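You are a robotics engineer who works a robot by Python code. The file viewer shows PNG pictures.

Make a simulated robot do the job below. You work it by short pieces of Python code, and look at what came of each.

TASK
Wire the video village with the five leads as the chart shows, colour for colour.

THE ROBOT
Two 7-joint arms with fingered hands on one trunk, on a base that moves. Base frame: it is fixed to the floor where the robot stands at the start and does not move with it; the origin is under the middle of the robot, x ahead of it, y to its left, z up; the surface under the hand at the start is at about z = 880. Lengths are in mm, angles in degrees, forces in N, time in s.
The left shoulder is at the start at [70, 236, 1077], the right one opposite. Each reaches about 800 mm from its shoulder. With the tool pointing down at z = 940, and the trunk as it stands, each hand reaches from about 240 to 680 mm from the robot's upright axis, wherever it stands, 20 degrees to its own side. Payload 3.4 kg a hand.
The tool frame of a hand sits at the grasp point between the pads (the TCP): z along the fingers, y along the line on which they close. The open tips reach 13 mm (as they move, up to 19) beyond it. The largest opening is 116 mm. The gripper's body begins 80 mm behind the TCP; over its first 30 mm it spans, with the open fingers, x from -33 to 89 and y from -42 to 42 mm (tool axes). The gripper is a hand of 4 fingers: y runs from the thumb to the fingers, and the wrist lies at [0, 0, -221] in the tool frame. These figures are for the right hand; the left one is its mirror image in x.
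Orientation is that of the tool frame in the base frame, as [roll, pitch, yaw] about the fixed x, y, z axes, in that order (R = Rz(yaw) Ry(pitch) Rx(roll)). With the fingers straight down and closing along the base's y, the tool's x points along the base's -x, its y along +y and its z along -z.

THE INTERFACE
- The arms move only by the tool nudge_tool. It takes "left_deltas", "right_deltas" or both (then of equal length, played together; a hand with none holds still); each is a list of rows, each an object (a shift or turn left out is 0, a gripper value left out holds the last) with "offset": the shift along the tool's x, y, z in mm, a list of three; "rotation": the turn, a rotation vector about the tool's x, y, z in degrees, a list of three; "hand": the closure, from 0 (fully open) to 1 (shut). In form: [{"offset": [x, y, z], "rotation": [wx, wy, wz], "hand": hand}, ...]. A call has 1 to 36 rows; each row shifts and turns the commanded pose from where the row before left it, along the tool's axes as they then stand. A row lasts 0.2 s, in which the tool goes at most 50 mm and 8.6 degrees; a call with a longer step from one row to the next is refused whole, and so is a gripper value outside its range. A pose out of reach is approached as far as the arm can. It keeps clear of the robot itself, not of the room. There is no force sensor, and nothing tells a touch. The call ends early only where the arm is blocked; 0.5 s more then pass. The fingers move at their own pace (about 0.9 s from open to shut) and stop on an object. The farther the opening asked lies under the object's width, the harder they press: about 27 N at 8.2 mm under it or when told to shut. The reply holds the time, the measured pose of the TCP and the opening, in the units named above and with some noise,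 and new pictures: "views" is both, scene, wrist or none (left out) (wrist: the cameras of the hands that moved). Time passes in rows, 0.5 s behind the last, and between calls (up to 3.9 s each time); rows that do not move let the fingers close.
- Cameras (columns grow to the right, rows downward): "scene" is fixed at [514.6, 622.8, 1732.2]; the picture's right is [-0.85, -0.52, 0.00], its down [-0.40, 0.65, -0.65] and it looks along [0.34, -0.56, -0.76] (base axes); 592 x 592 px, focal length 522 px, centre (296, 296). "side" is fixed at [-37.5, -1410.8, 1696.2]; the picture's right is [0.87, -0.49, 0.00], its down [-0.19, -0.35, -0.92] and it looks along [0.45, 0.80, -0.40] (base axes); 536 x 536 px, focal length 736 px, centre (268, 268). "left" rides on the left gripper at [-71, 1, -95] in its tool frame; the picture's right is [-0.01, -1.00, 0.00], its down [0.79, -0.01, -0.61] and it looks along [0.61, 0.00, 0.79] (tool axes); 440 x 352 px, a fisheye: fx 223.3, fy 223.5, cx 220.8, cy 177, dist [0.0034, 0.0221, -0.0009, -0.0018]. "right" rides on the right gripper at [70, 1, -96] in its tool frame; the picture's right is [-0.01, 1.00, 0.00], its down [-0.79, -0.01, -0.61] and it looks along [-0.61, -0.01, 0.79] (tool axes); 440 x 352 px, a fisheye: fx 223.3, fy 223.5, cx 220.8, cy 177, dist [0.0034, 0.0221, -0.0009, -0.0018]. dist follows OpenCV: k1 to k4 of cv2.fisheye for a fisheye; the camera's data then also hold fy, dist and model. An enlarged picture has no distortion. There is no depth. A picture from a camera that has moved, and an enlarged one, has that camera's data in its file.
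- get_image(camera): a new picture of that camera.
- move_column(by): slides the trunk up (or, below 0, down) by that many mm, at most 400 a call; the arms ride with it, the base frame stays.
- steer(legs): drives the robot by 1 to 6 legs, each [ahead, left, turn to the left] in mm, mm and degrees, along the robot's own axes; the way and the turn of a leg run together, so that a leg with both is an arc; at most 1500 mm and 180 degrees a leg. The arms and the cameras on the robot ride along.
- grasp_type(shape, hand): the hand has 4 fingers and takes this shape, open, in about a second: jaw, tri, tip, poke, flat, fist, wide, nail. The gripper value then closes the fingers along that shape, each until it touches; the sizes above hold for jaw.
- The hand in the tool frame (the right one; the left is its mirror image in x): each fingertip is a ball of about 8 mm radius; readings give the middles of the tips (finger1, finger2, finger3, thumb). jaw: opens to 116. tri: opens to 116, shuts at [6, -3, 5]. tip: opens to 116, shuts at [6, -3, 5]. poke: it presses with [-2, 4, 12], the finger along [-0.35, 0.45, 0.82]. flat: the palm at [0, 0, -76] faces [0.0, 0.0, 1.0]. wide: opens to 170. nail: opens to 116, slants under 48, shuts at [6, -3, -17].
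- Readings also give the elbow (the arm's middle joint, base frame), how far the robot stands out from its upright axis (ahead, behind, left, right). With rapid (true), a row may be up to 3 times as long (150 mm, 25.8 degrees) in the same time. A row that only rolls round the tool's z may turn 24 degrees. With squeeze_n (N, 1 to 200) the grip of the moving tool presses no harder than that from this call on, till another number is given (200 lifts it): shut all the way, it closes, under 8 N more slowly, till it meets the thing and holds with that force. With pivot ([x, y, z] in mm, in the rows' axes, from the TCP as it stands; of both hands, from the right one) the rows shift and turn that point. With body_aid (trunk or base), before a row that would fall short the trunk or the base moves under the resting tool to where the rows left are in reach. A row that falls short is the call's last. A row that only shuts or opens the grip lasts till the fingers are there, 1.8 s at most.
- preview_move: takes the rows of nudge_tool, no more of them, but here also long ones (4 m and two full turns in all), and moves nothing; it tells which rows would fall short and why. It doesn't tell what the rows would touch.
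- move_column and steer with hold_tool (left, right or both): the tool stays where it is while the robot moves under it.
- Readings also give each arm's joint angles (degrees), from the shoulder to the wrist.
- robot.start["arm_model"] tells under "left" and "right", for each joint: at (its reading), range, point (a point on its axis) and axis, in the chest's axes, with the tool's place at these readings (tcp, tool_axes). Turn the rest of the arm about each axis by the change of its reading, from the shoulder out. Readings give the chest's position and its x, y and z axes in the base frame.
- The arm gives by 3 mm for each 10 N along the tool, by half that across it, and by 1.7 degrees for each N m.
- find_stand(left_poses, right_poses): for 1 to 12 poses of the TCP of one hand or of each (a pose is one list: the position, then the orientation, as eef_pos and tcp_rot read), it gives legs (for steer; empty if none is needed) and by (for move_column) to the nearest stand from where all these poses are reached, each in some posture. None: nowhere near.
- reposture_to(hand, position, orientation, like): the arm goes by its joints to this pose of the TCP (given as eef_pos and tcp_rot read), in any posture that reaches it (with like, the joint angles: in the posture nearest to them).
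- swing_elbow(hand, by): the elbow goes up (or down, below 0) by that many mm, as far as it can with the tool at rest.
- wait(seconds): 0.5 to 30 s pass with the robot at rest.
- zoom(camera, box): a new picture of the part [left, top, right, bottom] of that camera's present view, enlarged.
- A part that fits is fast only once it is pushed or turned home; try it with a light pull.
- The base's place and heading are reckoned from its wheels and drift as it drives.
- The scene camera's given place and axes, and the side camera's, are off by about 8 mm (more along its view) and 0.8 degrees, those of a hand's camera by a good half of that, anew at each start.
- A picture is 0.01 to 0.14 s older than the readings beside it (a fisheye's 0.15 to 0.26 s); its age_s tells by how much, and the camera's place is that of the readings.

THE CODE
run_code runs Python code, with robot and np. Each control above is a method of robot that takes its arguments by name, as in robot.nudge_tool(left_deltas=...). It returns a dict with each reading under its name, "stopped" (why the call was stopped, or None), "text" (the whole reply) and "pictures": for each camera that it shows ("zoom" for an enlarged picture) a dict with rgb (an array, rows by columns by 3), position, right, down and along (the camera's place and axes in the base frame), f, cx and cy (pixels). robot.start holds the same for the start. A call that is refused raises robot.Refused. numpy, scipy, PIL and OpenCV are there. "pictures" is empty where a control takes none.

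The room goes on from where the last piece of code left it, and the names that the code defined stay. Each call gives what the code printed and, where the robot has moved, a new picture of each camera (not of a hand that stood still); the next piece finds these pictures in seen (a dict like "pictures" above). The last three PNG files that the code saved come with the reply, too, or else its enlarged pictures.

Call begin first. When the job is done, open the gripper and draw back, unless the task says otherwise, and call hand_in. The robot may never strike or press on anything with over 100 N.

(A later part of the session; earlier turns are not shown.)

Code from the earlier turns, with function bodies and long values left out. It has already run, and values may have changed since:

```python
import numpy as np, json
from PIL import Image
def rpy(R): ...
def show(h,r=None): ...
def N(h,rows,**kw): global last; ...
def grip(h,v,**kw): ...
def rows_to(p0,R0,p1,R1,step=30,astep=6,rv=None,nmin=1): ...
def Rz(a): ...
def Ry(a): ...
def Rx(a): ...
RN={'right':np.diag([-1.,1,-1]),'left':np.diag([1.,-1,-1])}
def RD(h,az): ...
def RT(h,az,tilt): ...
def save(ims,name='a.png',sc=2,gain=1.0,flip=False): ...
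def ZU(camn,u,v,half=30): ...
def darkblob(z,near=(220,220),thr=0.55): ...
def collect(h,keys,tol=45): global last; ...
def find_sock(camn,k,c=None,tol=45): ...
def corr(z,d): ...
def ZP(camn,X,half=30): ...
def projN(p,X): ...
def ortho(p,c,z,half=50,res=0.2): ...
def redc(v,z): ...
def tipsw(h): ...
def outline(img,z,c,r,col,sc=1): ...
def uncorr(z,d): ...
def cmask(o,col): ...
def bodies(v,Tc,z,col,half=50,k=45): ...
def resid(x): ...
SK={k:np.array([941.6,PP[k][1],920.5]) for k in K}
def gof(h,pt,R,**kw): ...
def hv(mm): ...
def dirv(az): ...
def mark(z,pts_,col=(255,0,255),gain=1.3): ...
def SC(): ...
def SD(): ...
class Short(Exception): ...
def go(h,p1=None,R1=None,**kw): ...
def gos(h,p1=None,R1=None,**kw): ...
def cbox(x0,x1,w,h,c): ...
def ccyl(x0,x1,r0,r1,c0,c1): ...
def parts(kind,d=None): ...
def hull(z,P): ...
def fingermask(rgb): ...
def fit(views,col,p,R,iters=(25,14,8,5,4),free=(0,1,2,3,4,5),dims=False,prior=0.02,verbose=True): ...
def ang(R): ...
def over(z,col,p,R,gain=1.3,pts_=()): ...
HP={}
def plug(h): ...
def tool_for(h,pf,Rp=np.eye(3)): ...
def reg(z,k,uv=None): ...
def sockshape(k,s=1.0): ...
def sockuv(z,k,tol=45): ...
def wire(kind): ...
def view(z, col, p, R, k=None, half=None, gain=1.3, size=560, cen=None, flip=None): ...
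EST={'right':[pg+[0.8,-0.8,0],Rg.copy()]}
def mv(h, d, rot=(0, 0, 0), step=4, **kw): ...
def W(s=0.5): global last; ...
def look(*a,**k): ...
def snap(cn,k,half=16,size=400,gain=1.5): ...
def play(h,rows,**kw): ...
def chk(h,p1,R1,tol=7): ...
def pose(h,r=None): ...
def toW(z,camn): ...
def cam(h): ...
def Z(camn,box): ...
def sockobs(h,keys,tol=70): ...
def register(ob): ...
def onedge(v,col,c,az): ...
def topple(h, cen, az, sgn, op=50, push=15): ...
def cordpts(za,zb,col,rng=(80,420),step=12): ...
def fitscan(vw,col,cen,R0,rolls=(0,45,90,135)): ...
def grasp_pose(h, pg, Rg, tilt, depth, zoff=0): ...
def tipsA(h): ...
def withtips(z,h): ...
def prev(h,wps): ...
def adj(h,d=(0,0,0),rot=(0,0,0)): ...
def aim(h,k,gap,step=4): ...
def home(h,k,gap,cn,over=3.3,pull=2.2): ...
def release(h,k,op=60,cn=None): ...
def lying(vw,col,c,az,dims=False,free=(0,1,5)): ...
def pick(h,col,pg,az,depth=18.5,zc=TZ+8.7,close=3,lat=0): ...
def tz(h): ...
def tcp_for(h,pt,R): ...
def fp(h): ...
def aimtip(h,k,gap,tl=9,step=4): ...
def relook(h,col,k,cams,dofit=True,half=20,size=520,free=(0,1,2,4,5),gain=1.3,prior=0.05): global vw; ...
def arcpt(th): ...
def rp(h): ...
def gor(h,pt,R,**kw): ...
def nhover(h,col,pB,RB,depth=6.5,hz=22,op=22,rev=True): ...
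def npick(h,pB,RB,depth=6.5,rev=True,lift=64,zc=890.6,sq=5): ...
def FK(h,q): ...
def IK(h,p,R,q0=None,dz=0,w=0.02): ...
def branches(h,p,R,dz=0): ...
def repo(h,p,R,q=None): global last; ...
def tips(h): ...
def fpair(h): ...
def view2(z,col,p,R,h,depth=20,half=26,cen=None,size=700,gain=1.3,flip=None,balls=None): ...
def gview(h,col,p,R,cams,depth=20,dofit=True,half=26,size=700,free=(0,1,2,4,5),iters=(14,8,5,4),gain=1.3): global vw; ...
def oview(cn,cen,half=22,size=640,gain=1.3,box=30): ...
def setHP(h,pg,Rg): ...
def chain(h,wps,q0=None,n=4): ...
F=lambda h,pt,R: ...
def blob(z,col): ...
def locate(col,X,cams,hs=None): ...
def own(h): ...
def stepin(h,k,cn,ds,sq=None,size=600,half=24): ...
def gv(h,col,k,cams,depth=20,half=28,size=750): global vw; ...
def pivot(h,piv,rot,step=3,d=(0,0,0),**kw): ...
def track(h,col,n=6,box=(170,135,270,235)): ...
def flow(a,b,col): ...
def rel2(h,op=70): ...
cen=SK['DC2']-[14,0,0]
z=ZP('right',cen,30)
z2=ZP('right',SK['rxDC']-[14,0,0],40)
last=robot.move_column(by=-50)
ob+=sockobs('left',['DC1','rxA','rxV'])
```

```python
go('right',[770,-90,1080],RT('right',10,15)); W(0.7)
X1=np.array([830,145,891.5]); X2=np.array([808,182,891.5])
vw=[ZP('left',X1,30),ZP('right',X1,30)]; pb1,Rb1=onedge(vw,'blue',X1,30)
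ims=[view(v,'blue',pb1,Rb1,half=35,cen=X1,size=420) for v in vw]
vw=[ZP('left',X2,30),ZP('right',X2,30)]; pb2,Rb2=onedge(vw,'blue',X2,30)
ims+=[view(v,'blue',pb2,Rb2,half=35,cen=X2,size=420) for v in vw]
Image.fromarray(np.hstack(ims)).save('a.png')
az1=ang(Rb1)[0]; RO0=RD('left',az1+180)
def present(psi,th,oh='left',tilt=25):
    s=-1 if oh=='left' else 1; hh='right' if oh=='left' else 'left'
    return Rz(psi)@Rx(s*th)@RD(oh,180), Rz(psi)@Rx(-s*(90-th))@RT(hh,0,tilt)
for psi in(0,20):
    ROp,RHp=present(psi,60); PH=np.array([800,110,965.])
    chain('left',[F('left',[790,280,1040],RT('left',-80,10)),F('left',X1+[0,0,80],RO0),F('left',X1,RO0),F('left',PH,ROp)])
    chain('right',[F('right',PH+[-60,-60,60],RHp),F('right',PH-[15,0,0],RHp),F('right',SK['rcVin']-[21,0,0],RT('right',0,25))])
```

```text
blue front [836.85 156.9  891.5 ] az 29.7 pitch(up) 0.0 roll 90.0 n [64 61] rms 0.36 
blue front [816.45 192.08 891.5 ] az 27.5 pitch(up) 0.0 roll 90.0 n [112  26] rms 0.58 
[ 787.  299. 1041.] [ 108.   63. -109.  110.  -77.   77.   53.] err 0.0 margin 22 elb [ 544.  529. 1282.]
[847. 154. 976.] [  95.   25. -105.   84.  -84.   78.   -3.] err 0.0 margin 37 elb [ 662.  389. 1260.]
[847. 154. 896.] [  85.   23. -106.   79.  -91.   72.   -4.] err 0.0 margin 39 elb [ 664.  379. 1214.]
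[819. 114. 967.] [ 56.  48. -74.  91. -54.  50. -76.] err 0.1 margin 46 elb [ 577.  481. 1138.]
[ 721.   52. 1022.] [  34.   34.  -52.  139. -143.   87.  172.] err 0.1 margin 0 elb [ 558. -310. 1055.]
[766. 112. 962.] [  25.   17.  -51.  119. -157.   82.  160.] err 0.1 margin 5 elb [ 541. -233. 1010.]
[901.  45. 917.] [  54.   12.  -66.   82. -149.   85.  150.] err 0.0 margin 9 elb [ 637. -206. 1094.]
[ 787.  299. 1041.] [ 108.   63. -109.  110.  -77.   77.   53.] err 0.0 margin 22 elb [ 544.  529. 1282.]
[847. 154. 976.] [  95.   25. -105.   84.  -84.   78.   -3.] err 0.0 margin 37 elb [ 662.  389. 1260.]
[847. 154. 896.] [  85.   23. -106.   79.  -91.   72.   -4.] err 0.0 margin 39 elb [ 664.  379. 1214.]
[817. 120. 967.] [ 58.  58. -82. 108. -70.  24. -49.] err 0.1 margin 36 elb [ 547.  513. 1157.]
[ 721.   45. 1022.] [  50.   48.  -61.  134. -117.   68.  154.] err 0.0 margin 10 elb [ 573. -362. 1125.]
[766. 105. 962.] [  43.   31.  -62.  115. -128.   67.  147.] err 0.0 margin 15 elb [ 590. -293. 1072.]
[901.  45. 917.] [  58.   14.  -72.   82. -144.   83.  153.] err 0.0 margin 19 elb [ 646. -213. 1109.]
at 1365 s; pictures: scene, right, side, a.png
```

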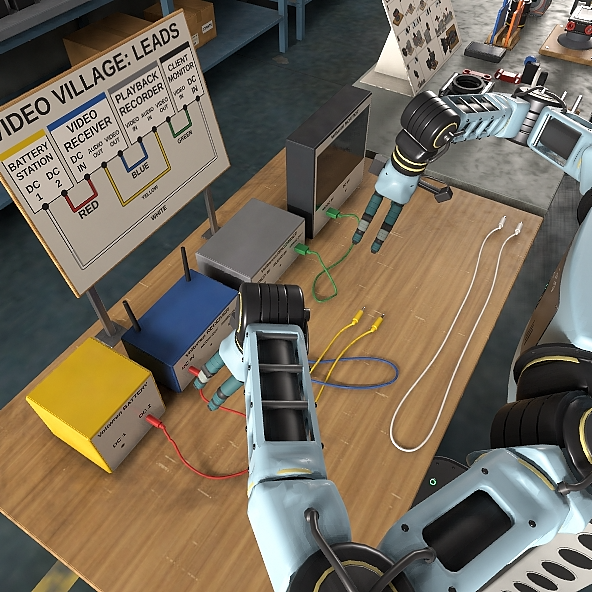

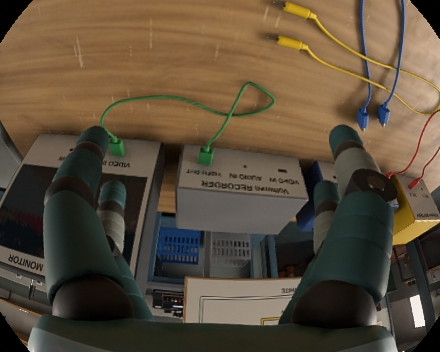

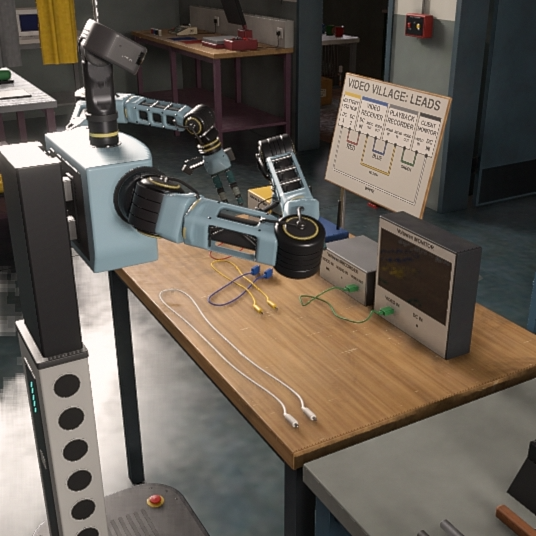

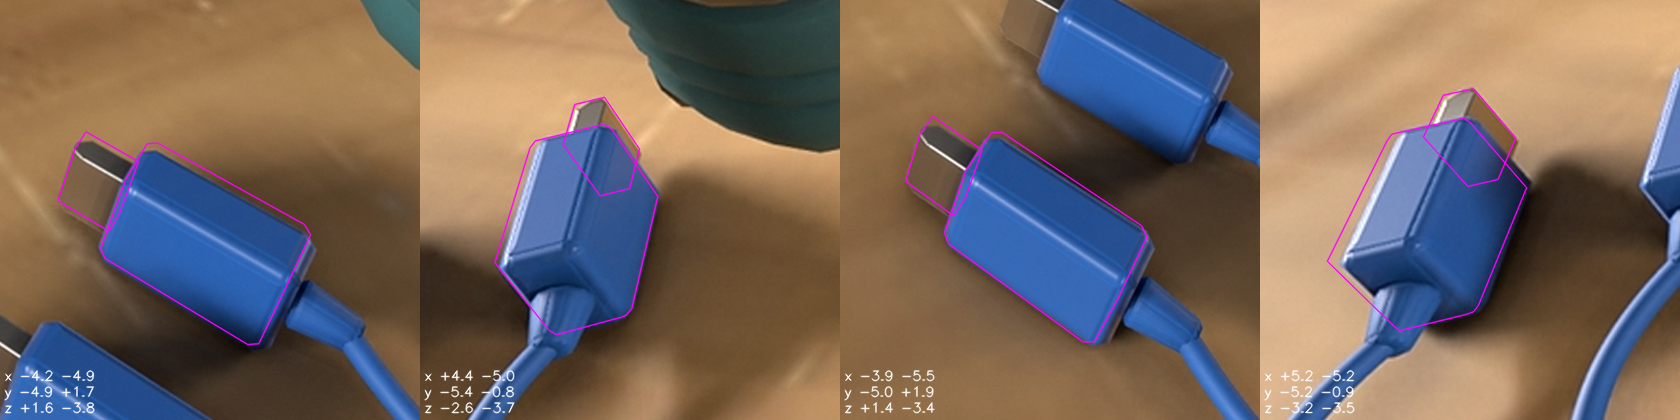

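```python
Rq=RT('right',10,15); Pq=np.array([770,-120,1130.])
q,e,m=IK('right',Pq,Rq,[74,41,-65,118,72,-100,-30]); print(q,e,m); repo('right',Pq,Rq,q)
ROp,RHp=present(20,60); PH=np.array([815,115,965.])
chain('right',[F('right',PH+[-50,-70,60],RHp),F('right',PH-[15,0,0],RHp),F('right',SK['rcVin']-[21,0,0],RT('right',0,25))])
gof('left',[790,280,1040],RT('left',-80,10))
pt=pb1-6.5*Rb1[:,0]; lat=dirv(az1-90)
gof('left',pt+[-10,0,100],RO0); grip('left',hv(19.5)); gof('left',pt+[0,0,30],RO0,step=12); W(0.7); show('left')
cen=pb1-13*Rb1[:,0]; z=ZP('left',cen,50); pb1,Rb1=fit([z],'blue',pb1,Rb1,iters=(25,14,8,5,4),free=(0,2,4))
Image.fromarray(view2(z,'blue',pb1,Rb1,'left',6.5,40,size=700)).save('a.png')
```

```text
[ 94.19  57.71 -75.08 123.67  89.62 -95.85 -33.83] 0.008410304936678305 19.151267037431936
right [767.9, -120.0, 1129.7] [-179.8, 15.1, -170.2] op 116.0 J [92.4, 58.0, -73.1, 124.5, 89.0, -96.8, -33.7] elb [576.7, -392.4, 1260.6] stop None
[ 746.   40. 1022.] [ 70.  52. -81. 129.  70. -55. -25.] err 0.0 margin 14 elb [ 593. -374. 1188.]
[781. 110. 962.] [ 66.  34. -85. 111.  61. -52. -23.] err 0.0 margin 19 elb [ 633. -305. 1150.]
[901.  45. 917.] [ 74.  16. -92.  82.  51. -73. -17.] err 0.0 margin 38 elb [ 670. -222. 1169.]
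left [846.1, 163.4, 925.6] [-179.9, 0.1, -150.7] op 18.5 J [94.8, 24.0, -114.8, 83.6, -82.7, 67.7, -3.6] elb [662.4, 386.7, 1258.0] stop None
blue front [834.21 159.64 891.5 ] az 29.5 pitch(up) 0.0 roll 90.0 n [116] rms 0.16
at 1380 s; pictures: scene, right, left, side, a.png
```

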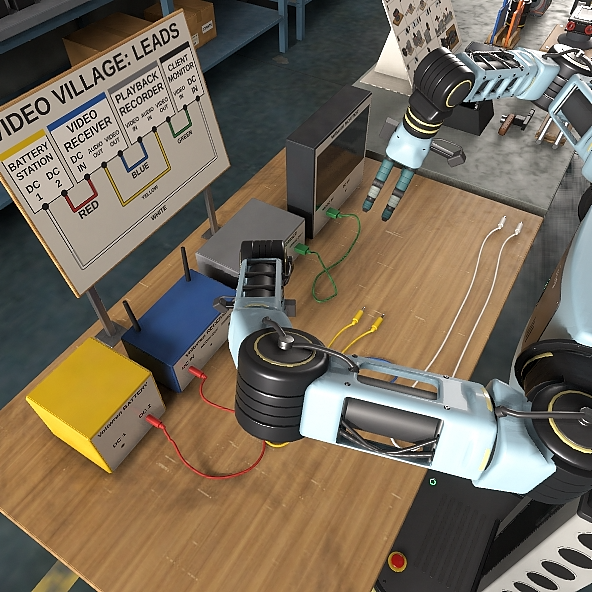

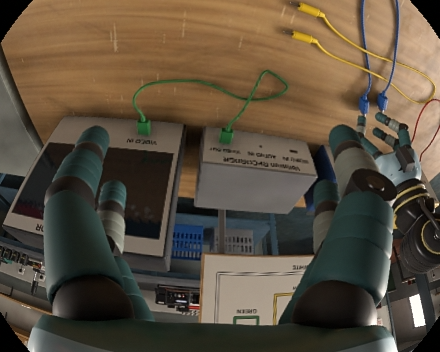

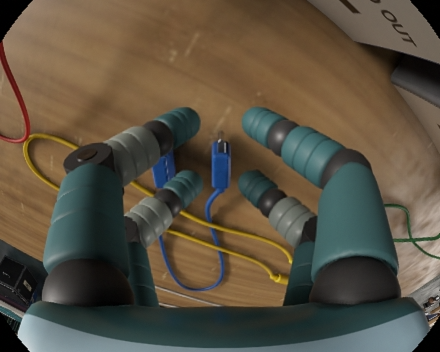

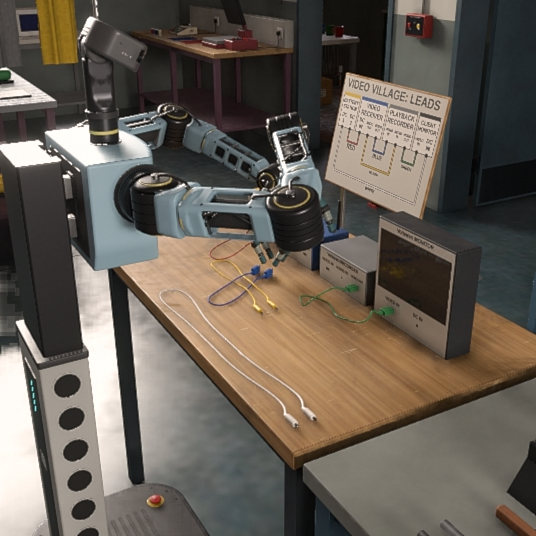

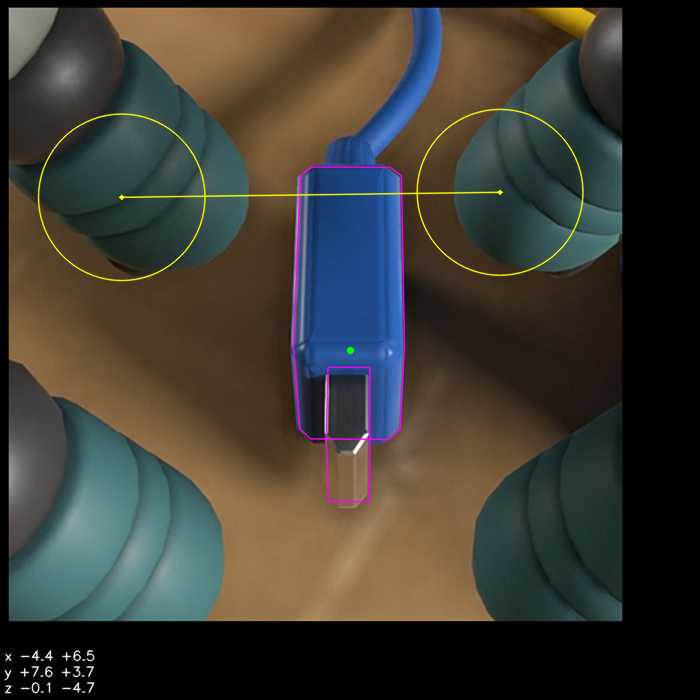

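```python
p,R=pose('left'); d=-1.0*dirv(az1)+0.8*lat+[0,0,893.0-fp('left')[2]]
go('left',p+d,None,step=6); W(0.6); a=own('left')
grip('left',1,squeeze_n=16); W(0.6); b=own('left'); print(last['left_fingertips'])
m=fp('left'); Rp=Rz(az1)@Rx(90); setHP('left',m+6.5*Rp[:,0]-[0,0,1.5],Rp)
mv('left',[-3,0,45],step=8)
gof('left',PH,ROp,step=12,astep=5); show('left'); W(0.6); c=own('left')
save([a,b,c],'a.png',1.2,gain=1.2)
```

```text
[[-18.9, 6.8, 3.5], [19.1, 11.7, 4.3], [19.4, -9.8, 4.3], [-19.0, -3.0, 4.1]]
[12.5   0.01  6.01] [-179.98    0.1    90.1 ]
moved left [-0.79 -1.3  46.6 ] asked [-3.  0. 45.] rot [-179.9, -0.4, -150.6] op 0.1
left [828.1, 128.9, 966.6] [-119.9, 0.1, -160.3] op 0.1 J [65.9, 57.6, -91.3, 105.7, -58.4, 21.8, -58.5] elb [558.4, 515.3, 1175.1] stop None
at 1391 s; pictures: scene, left, side, a.png
```

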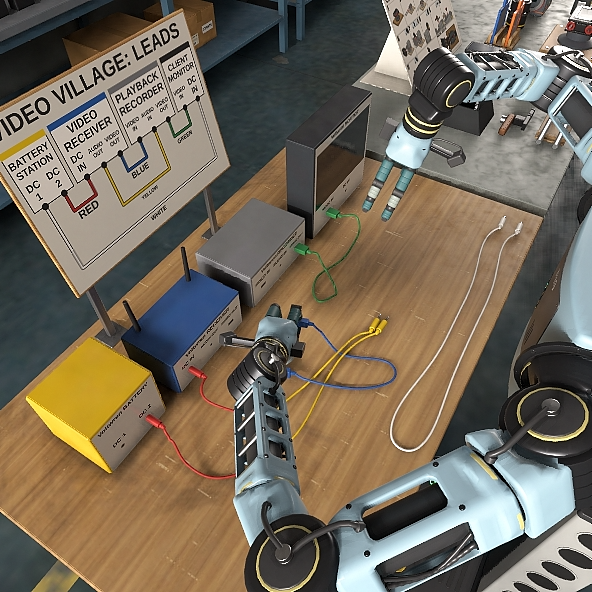

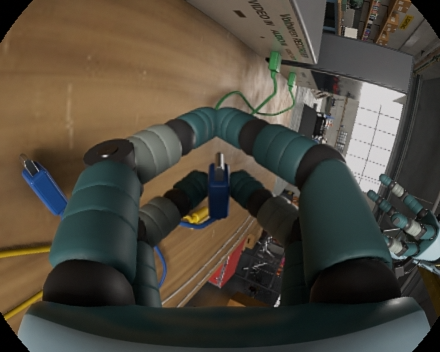

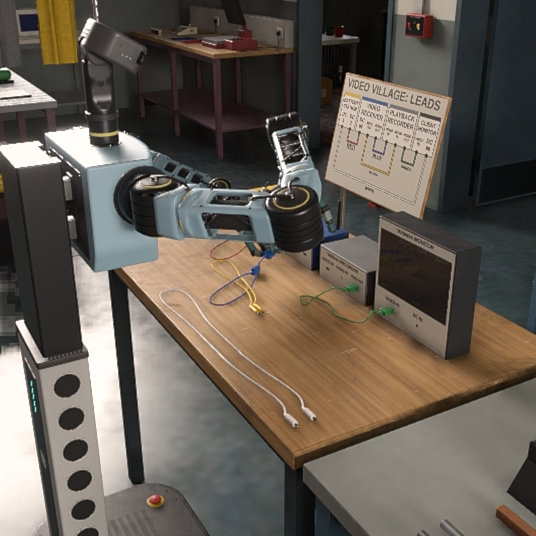

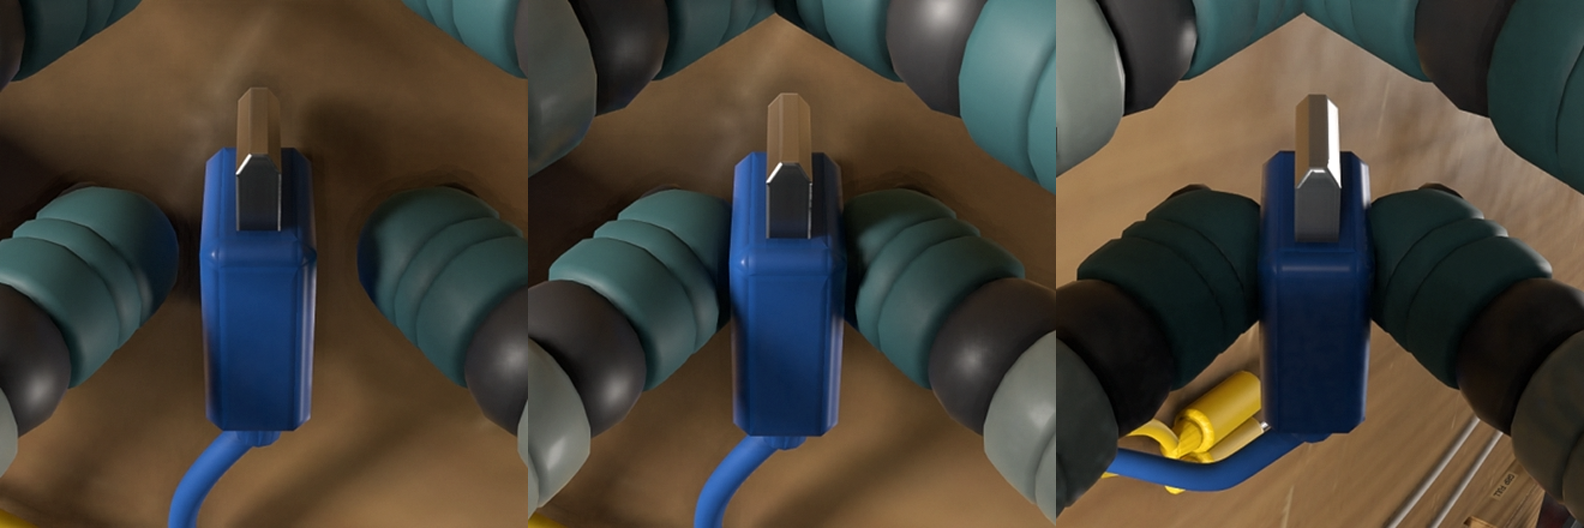

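```python
pg,Rg=plug('left'); print(pg,ang(Rg)); Rg=Rz(20)@Rx(30)
pH,RH=grasp_pose('right',pg,Rg,25,20.5,0); zt=RH[:,2]
grip('right',hv(38),squeeze_n=200)
r=prev('right',[(pH-130*zt,RH),(pH,RH)])
go('right',pH-130*zt,RH); go('right',pH-45*zt,RH,step=12); show('right')
pg2,Rg2=gview('right','blue',pg,Rg,['right','left','scene'],depth=20.5,half=36,size=600,free=(0,1,2,3,4,5),iters=(25,14,8,5,4))
```

```text
[819.19 119.22 963.64] (np.float64(19.97594608887765), np.float64(0.22937407635703455), np.float64(29.900366201272824))
every row is in reach
right fingertips at the last pose, as now bent (base frame): [[756.0, 132.0, 963.0], [791.0, 136.0, 978.0], [806.0, 92.0, 950.0], [771.0, 88.0, 936.0]]
right [767.2, 84.9, 992.2] [147.5, 21.1, -173.1] op 38.2 J [67.7, 41.1, -81.7, 119.4, 64.9, -54.9, -24.0] elb [619.3, -329.2, 1163.4] stop None
blue front [821.88 120.41 963.56] az 22.5 pitch(up) 2.9 roll 35.8 n [46 28 48] rms 0.22 
pinch depth 42.1 lateral 3.9 beyond axis -37.5 rel tilt 23.1 yaw 3.5 [[19.5, 26.5, 4.2], [-19.6, 27.2, 4.2], [-19.1, -26.8, 5.1], [18.7, -27.6, 5.3]]
at 1397 s; pictures: scene, right, side, a.png
```

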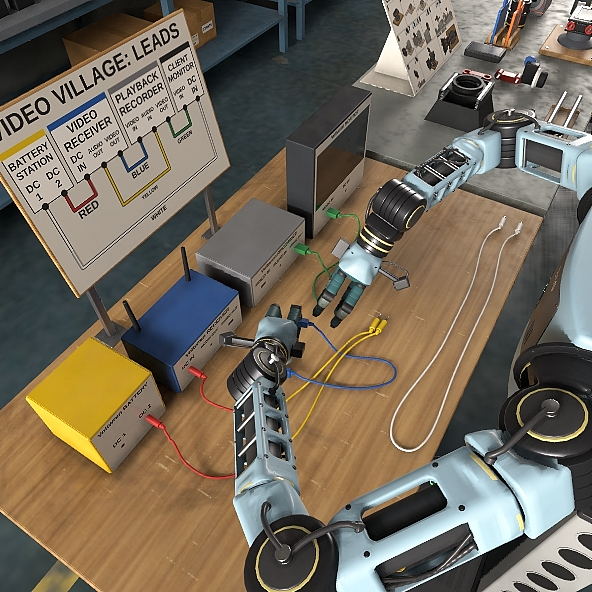

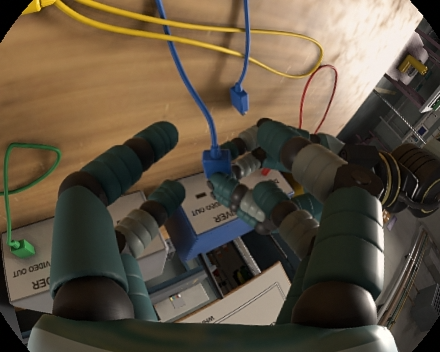

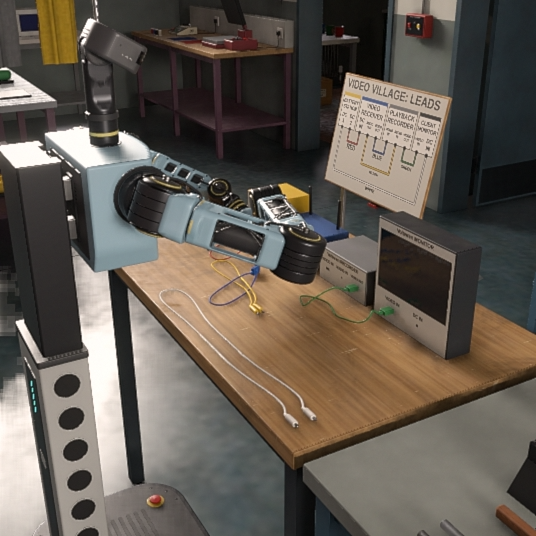

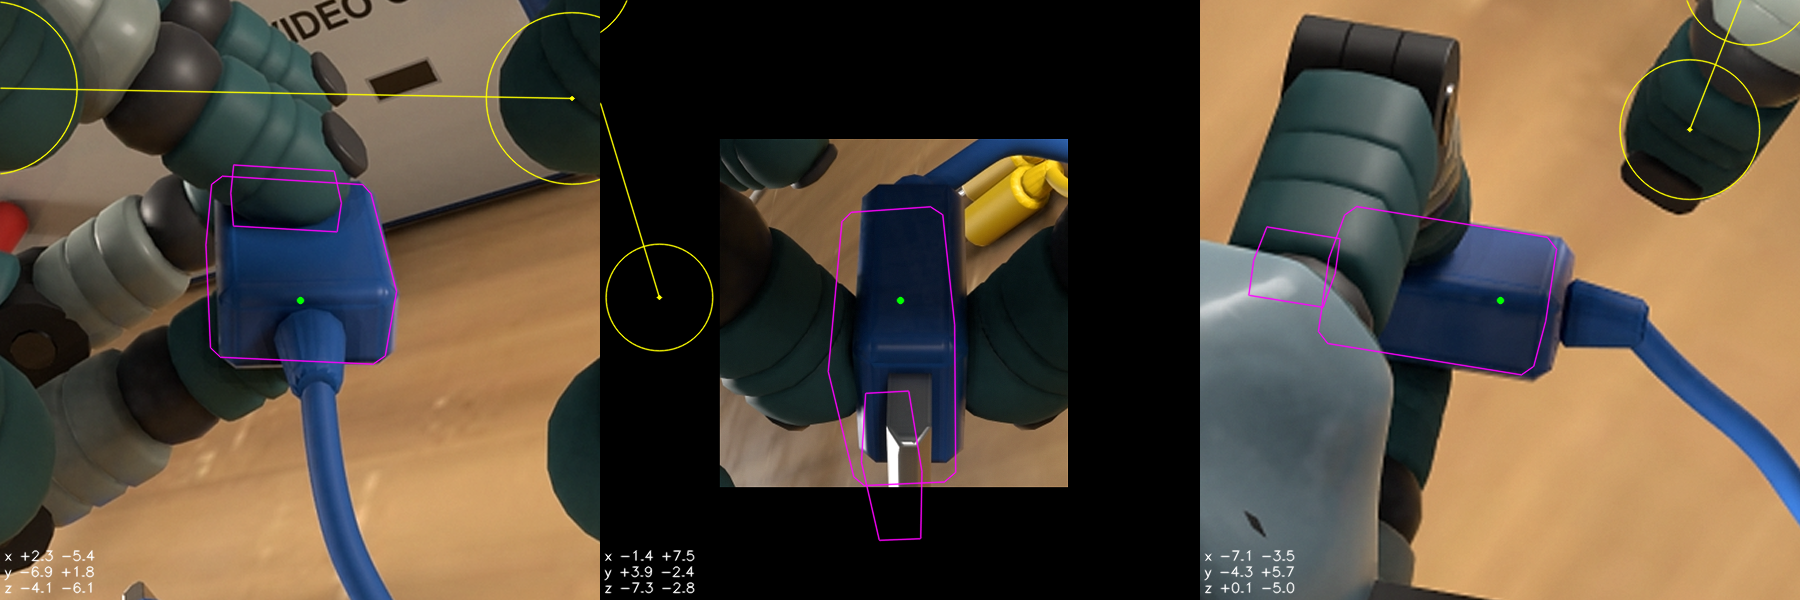

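```python
p,R=pose('right'); go('right',p+33*zt-2.3*RH[:,1],None,step=6)
def hview(h,o,col,pg,Rg,depth,size=720,half=34):
    W(0.7); cen=pg-depth*Rg[:,0]; vw=[ZP(h,cen,62),ZP(o,cen,62)]
    Image.fromarray(np.hstack([view2(v,None,pg,Rg,h,depth,half,size=size,gain=1.5) for v in vw])).save('a.png'); return vw
vw=hview('right','left','blue',pg,Rg,20.5)
```

```text
at 1400 s; pictures: scene, right, side, a.png
```

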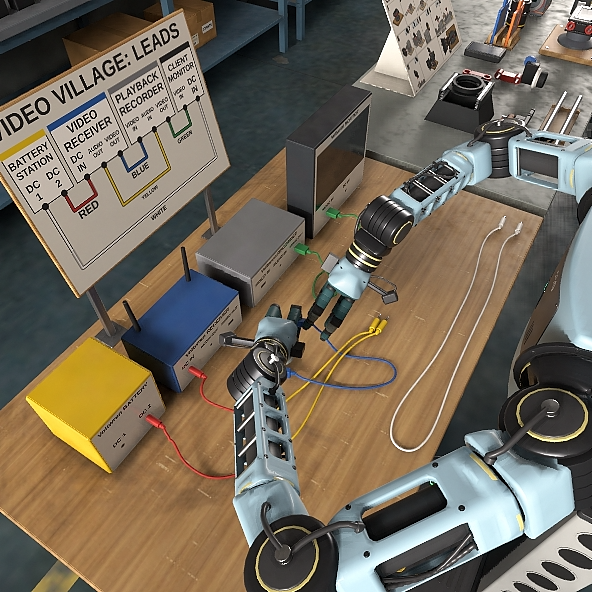

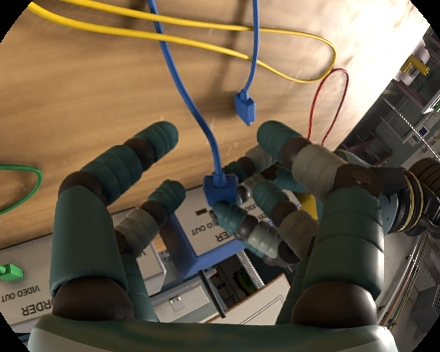

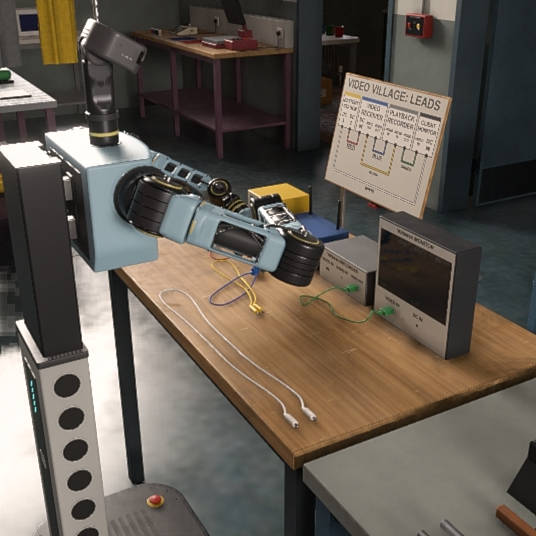

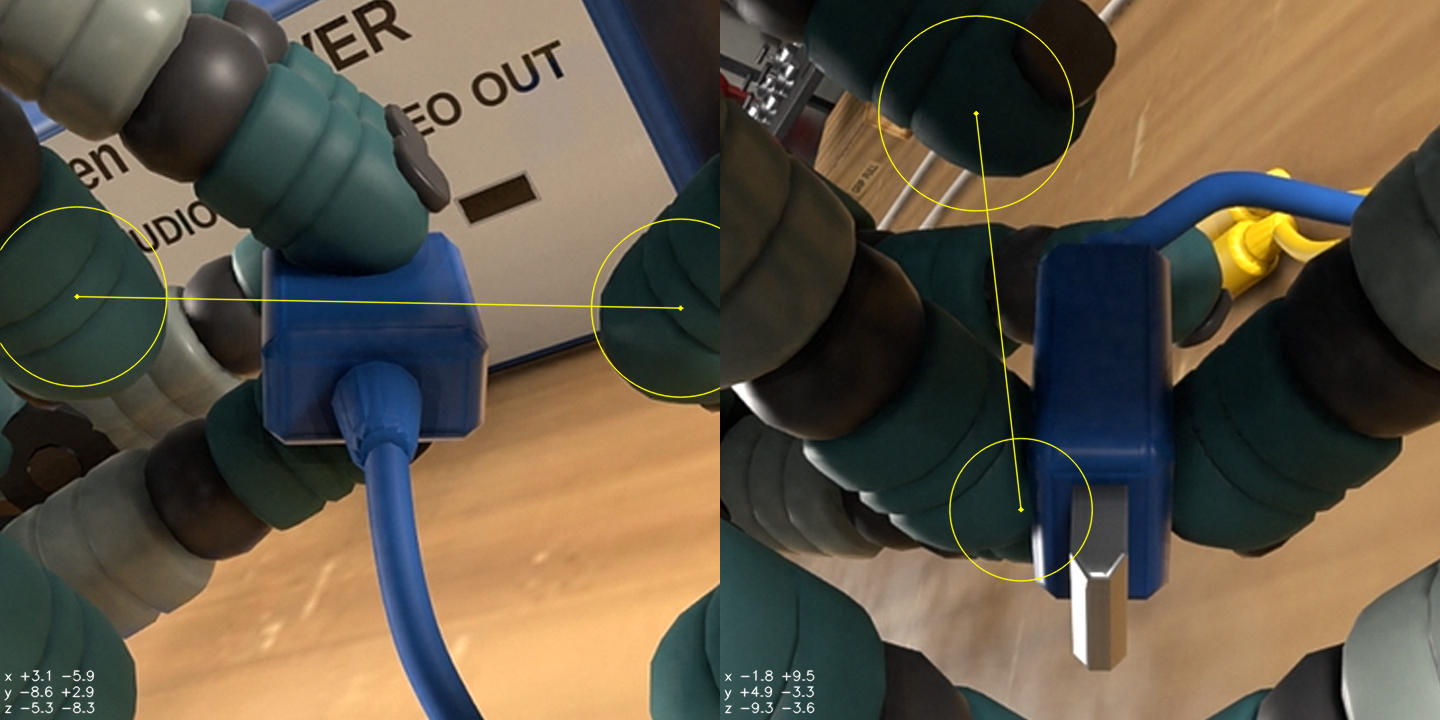

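```python
p,R=pose('right'); go('right',p+9.9*zt+1.2*Rg[:,0],None,step=3); grip('right',hv(29))
vw=hview('right','left','blue',pg,Rg,20.5)
```

```text
at 1403 s; pictures: scene, right, side, a.png
```

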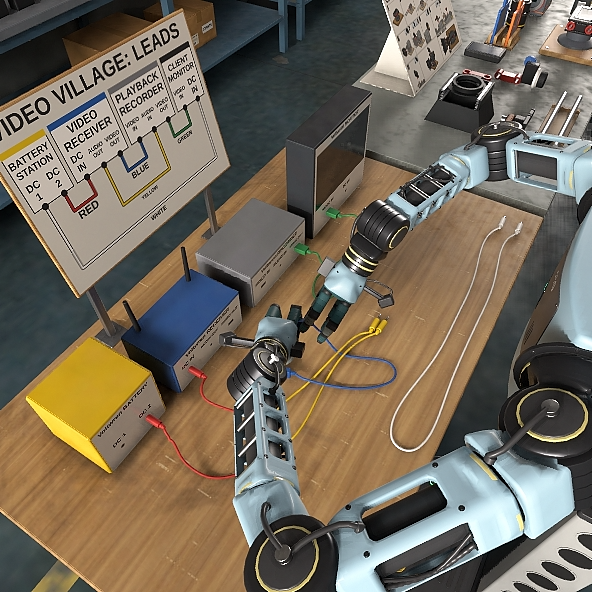

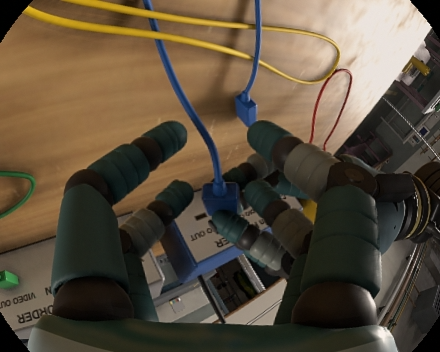

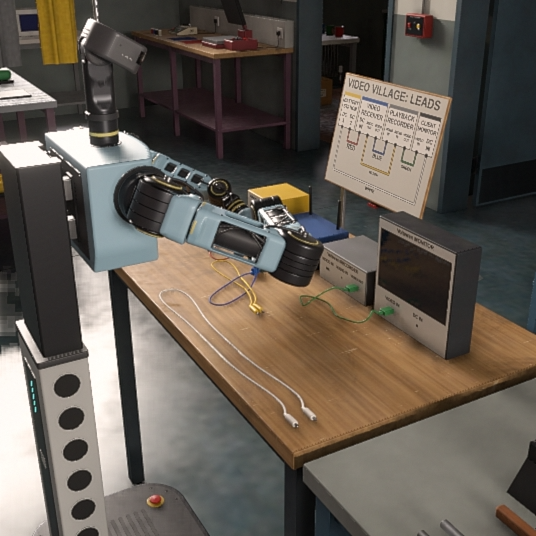

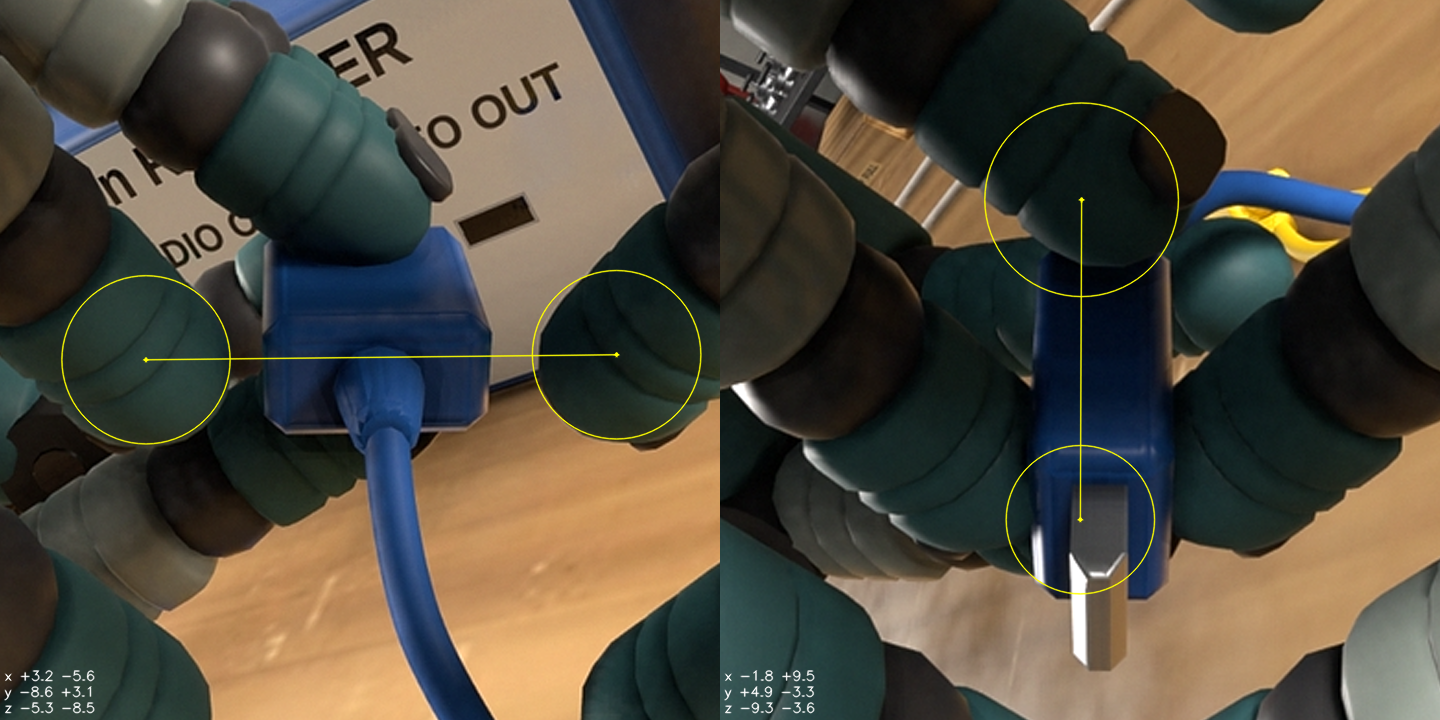

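```python
grip('right',1,squeeze_n=20); print(last['right_fingertips'])
N('left',[{'hand':hv(w)} for w in (14,20,26,30)]); W(0.5)
p,R=pose('left'); go('left',p-45*R[:,2]+4*Rg[:,0],None,step=8); W(0.6); a=own('right')
Rh=RN['right'].T@Ry(25); HP['right']=(np.array([-19,0,4.6])+20.7*Rh[:,0],Rh)
go('left',[830,230,1040],RT('left',-130,35))
wps=[tool_for('right',SK['rcVin']-[85,-30,-45]),tool_for('right',SK['rcVin']-[24,0,0])]
go('right',*wps[0],step=12,astep=5); go('right',*wps[1],step=10); show('right')
RL=RT('left',-82,72); chain('left',[([845,230,1030],RL),([862,175,990],RL)])
go('left',[845,230,1030],RL); grip('left',hv(34)); go('left',[862,175,990],RL,step=12); show('left')
EST['right']=list(plug('right'))
look('right','blue','rcVin',['right','left'],half=28,size=700)
```

```text
[[19.1, 6.7, 6.0], [-18.1, 15.6, 3.5], [-19.2, -14.9, 4.3], [18.9, -5.6, 5.8]]
right [878.1, 46.1, 916.7] [-179.8, 25.5, -179.9] op 0.6 J [73.0, 18.4, -92.1, 89.8, 48.4, -76.2, -12.2] elb [663.9, -233.1, 1163.8] stop None
[ 845  230 1030] [ 70.  64. -89.  87. -19.  55.  -9.] err 0.0 margin 30 elb [ 541.  530. 1193.]
[862 175 990] [ 65.  53. -88.  82. -19.  49. -11.] err 0.0 margin 58 elb [ 573.  500. 1168.]
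left [863.1, 173.4, 989.2] [-180.0, -72.3, -82.3] op 32.8 J [66.8, 53.4, -90.6, 82.2, -17.4, 48.5, -12.5] elb [574.0, 498.5, 1171.1] stop None
no socket
right None
left [-0.18  0.09 -0.93]
est [-21.84   1.12   0.68] [ 0.3  0.6 -0.2]
at 1428 s; pictures: scene, right, left, side, a.png
```

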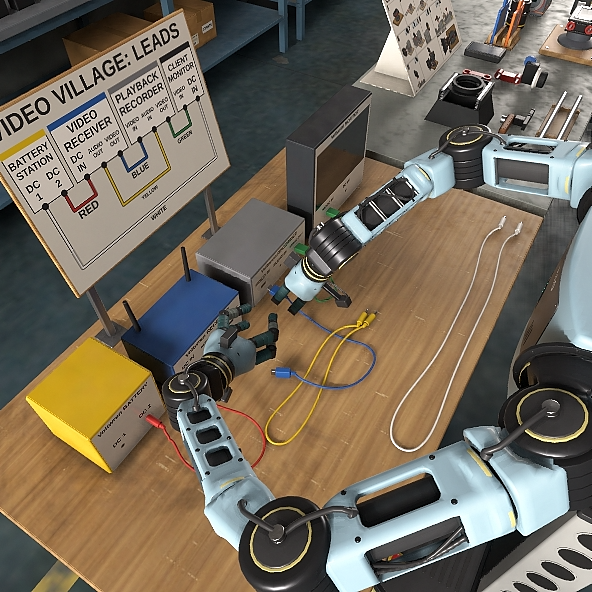

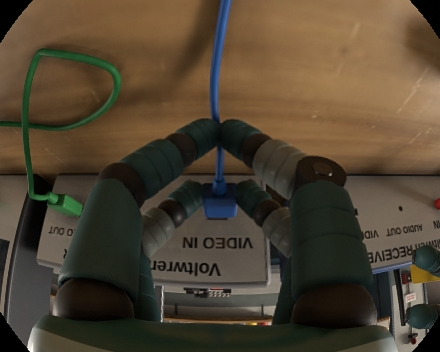

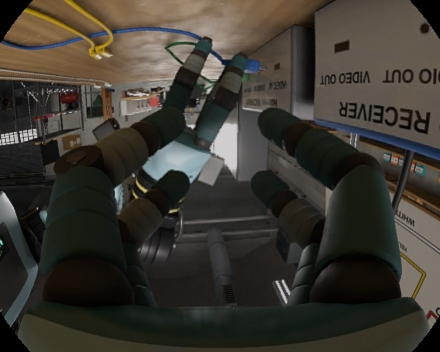

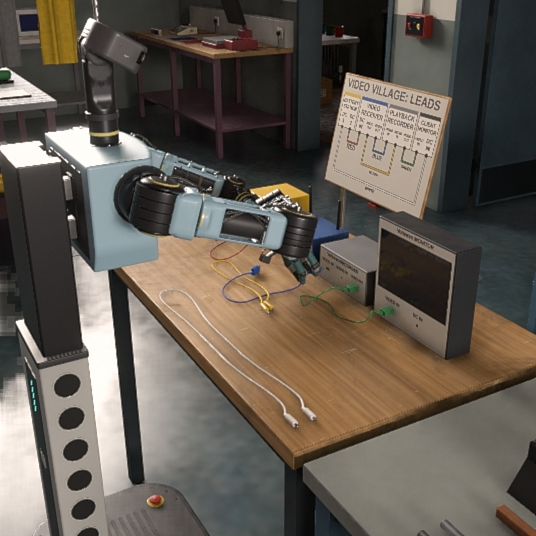

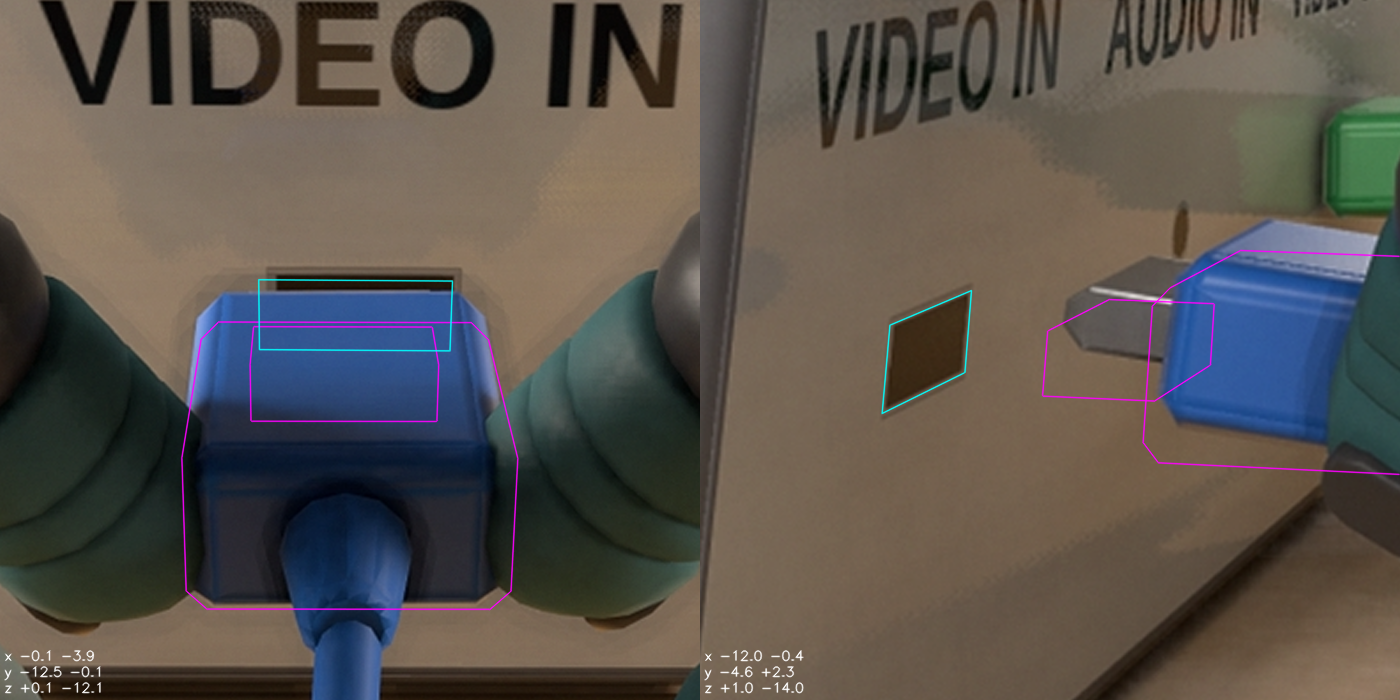

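```python
adj('right',[-1.9,0.95,2.7],[-0.3,-3.6,0]); aim('right','rcVin',12,step=4)
look('right','blue','rcVin',['right','left'],half=20,size=700)
```

```text
moved right [10.51 -2.24 -0.6 ] asked [11.32 -1.85 -0.59] rot [179.4, 21.2, 179.3] op 0.6
no socket
right None
no socket
left None
est [-12.   0.   0.] [-0. -0.  0.]
at 1430 s; pictures: scene, right, side, a.png
```

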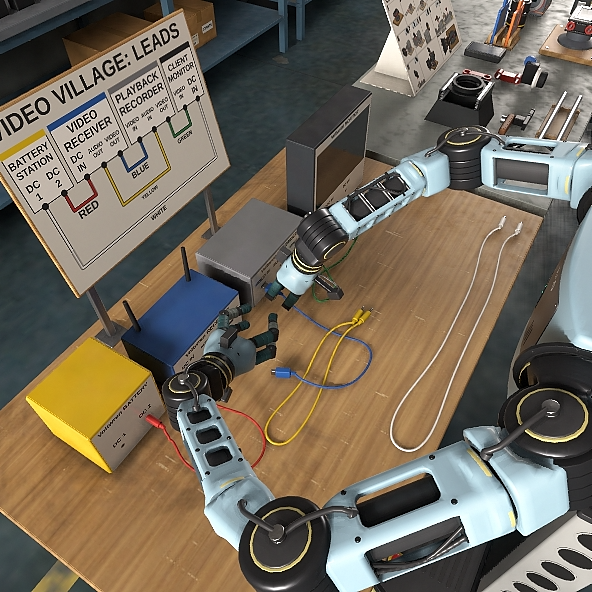

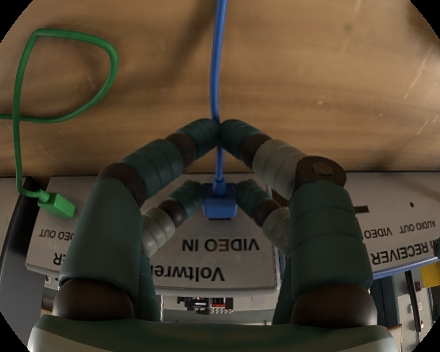

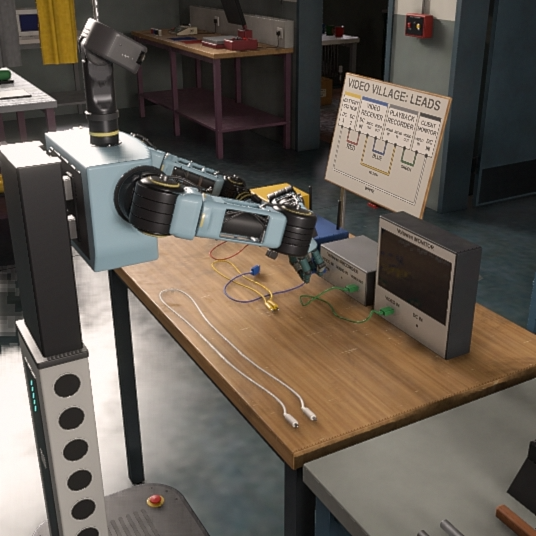

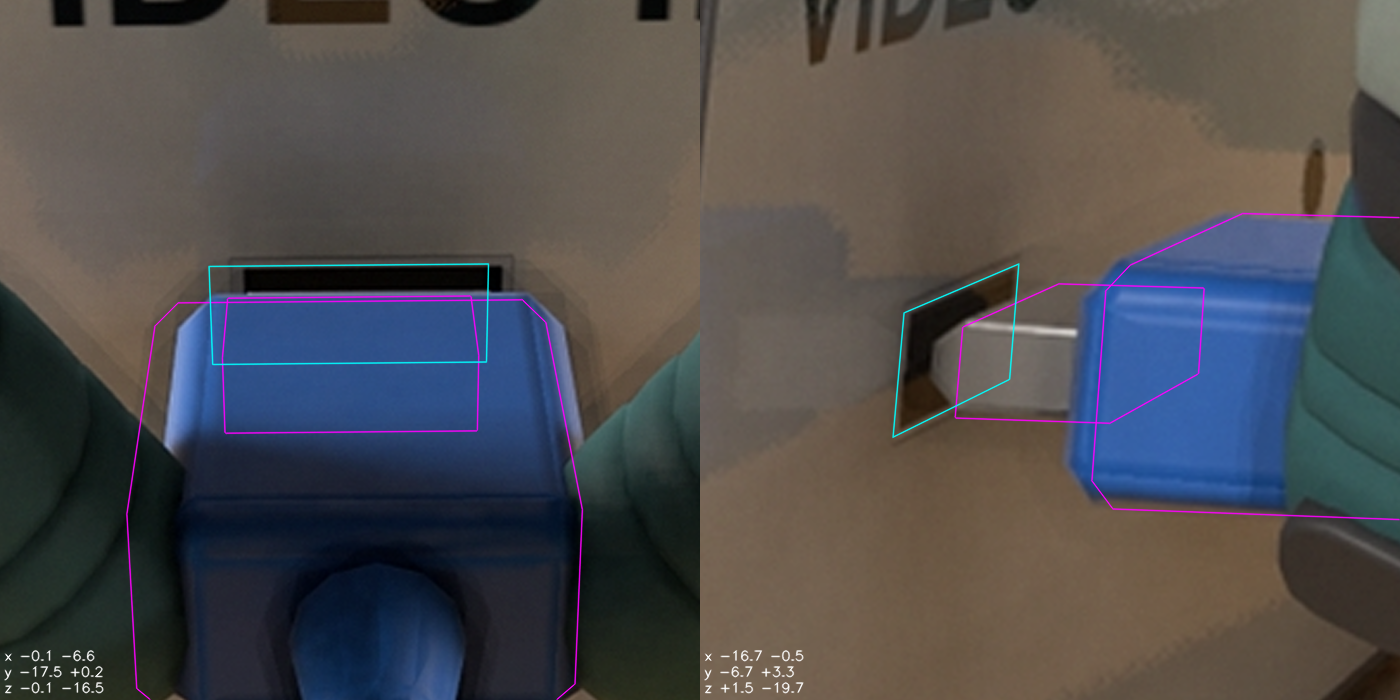

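```python
adj('right',[1.2,0.1,0.3]); aim('right','rcVin',9.5,step=2)
stepin('right','rcVin','left',[[3,0,0],[2.5,0,0],[2.5,0,0],[2.5,0,0]],sq=[26]*4,size=450)
```

```text
moved right [-1.1   0.09 -0.4 ] asked [ 1.3 -0.1 -0.3] rot [179.4, 21.2, 179.3] op 0.6
moved right [ 3.   -0.68  1.1 ] asked [3. 0. 0.] rot [179.4, 21.2, 179.3] op 0.6
moved right [ 2.1  -0.49 -3.  ] asked [2.5 0.  0. ] rot [179.4, 21.2, 179.3] op 0.6
moved right [ 0.7 -0.3  1.1] asked [2.5 0.  0. ] rot [179.4, 21.2, 179.3] op 0.6
moved right [ 1.69  2.01 -0.6 ] asked [2.5 0.  0. ] rot [179.4, 21.2, 179.3] op 0.6
1436.4 [[19.1, 7.1, 4.2], [-19.8, 14.5, 4.4], [-19.2, -14.9, 4.3], [18.9, -5.6, 5.8]]
at 1436 s; pictures: scene, right, side, a.png
```

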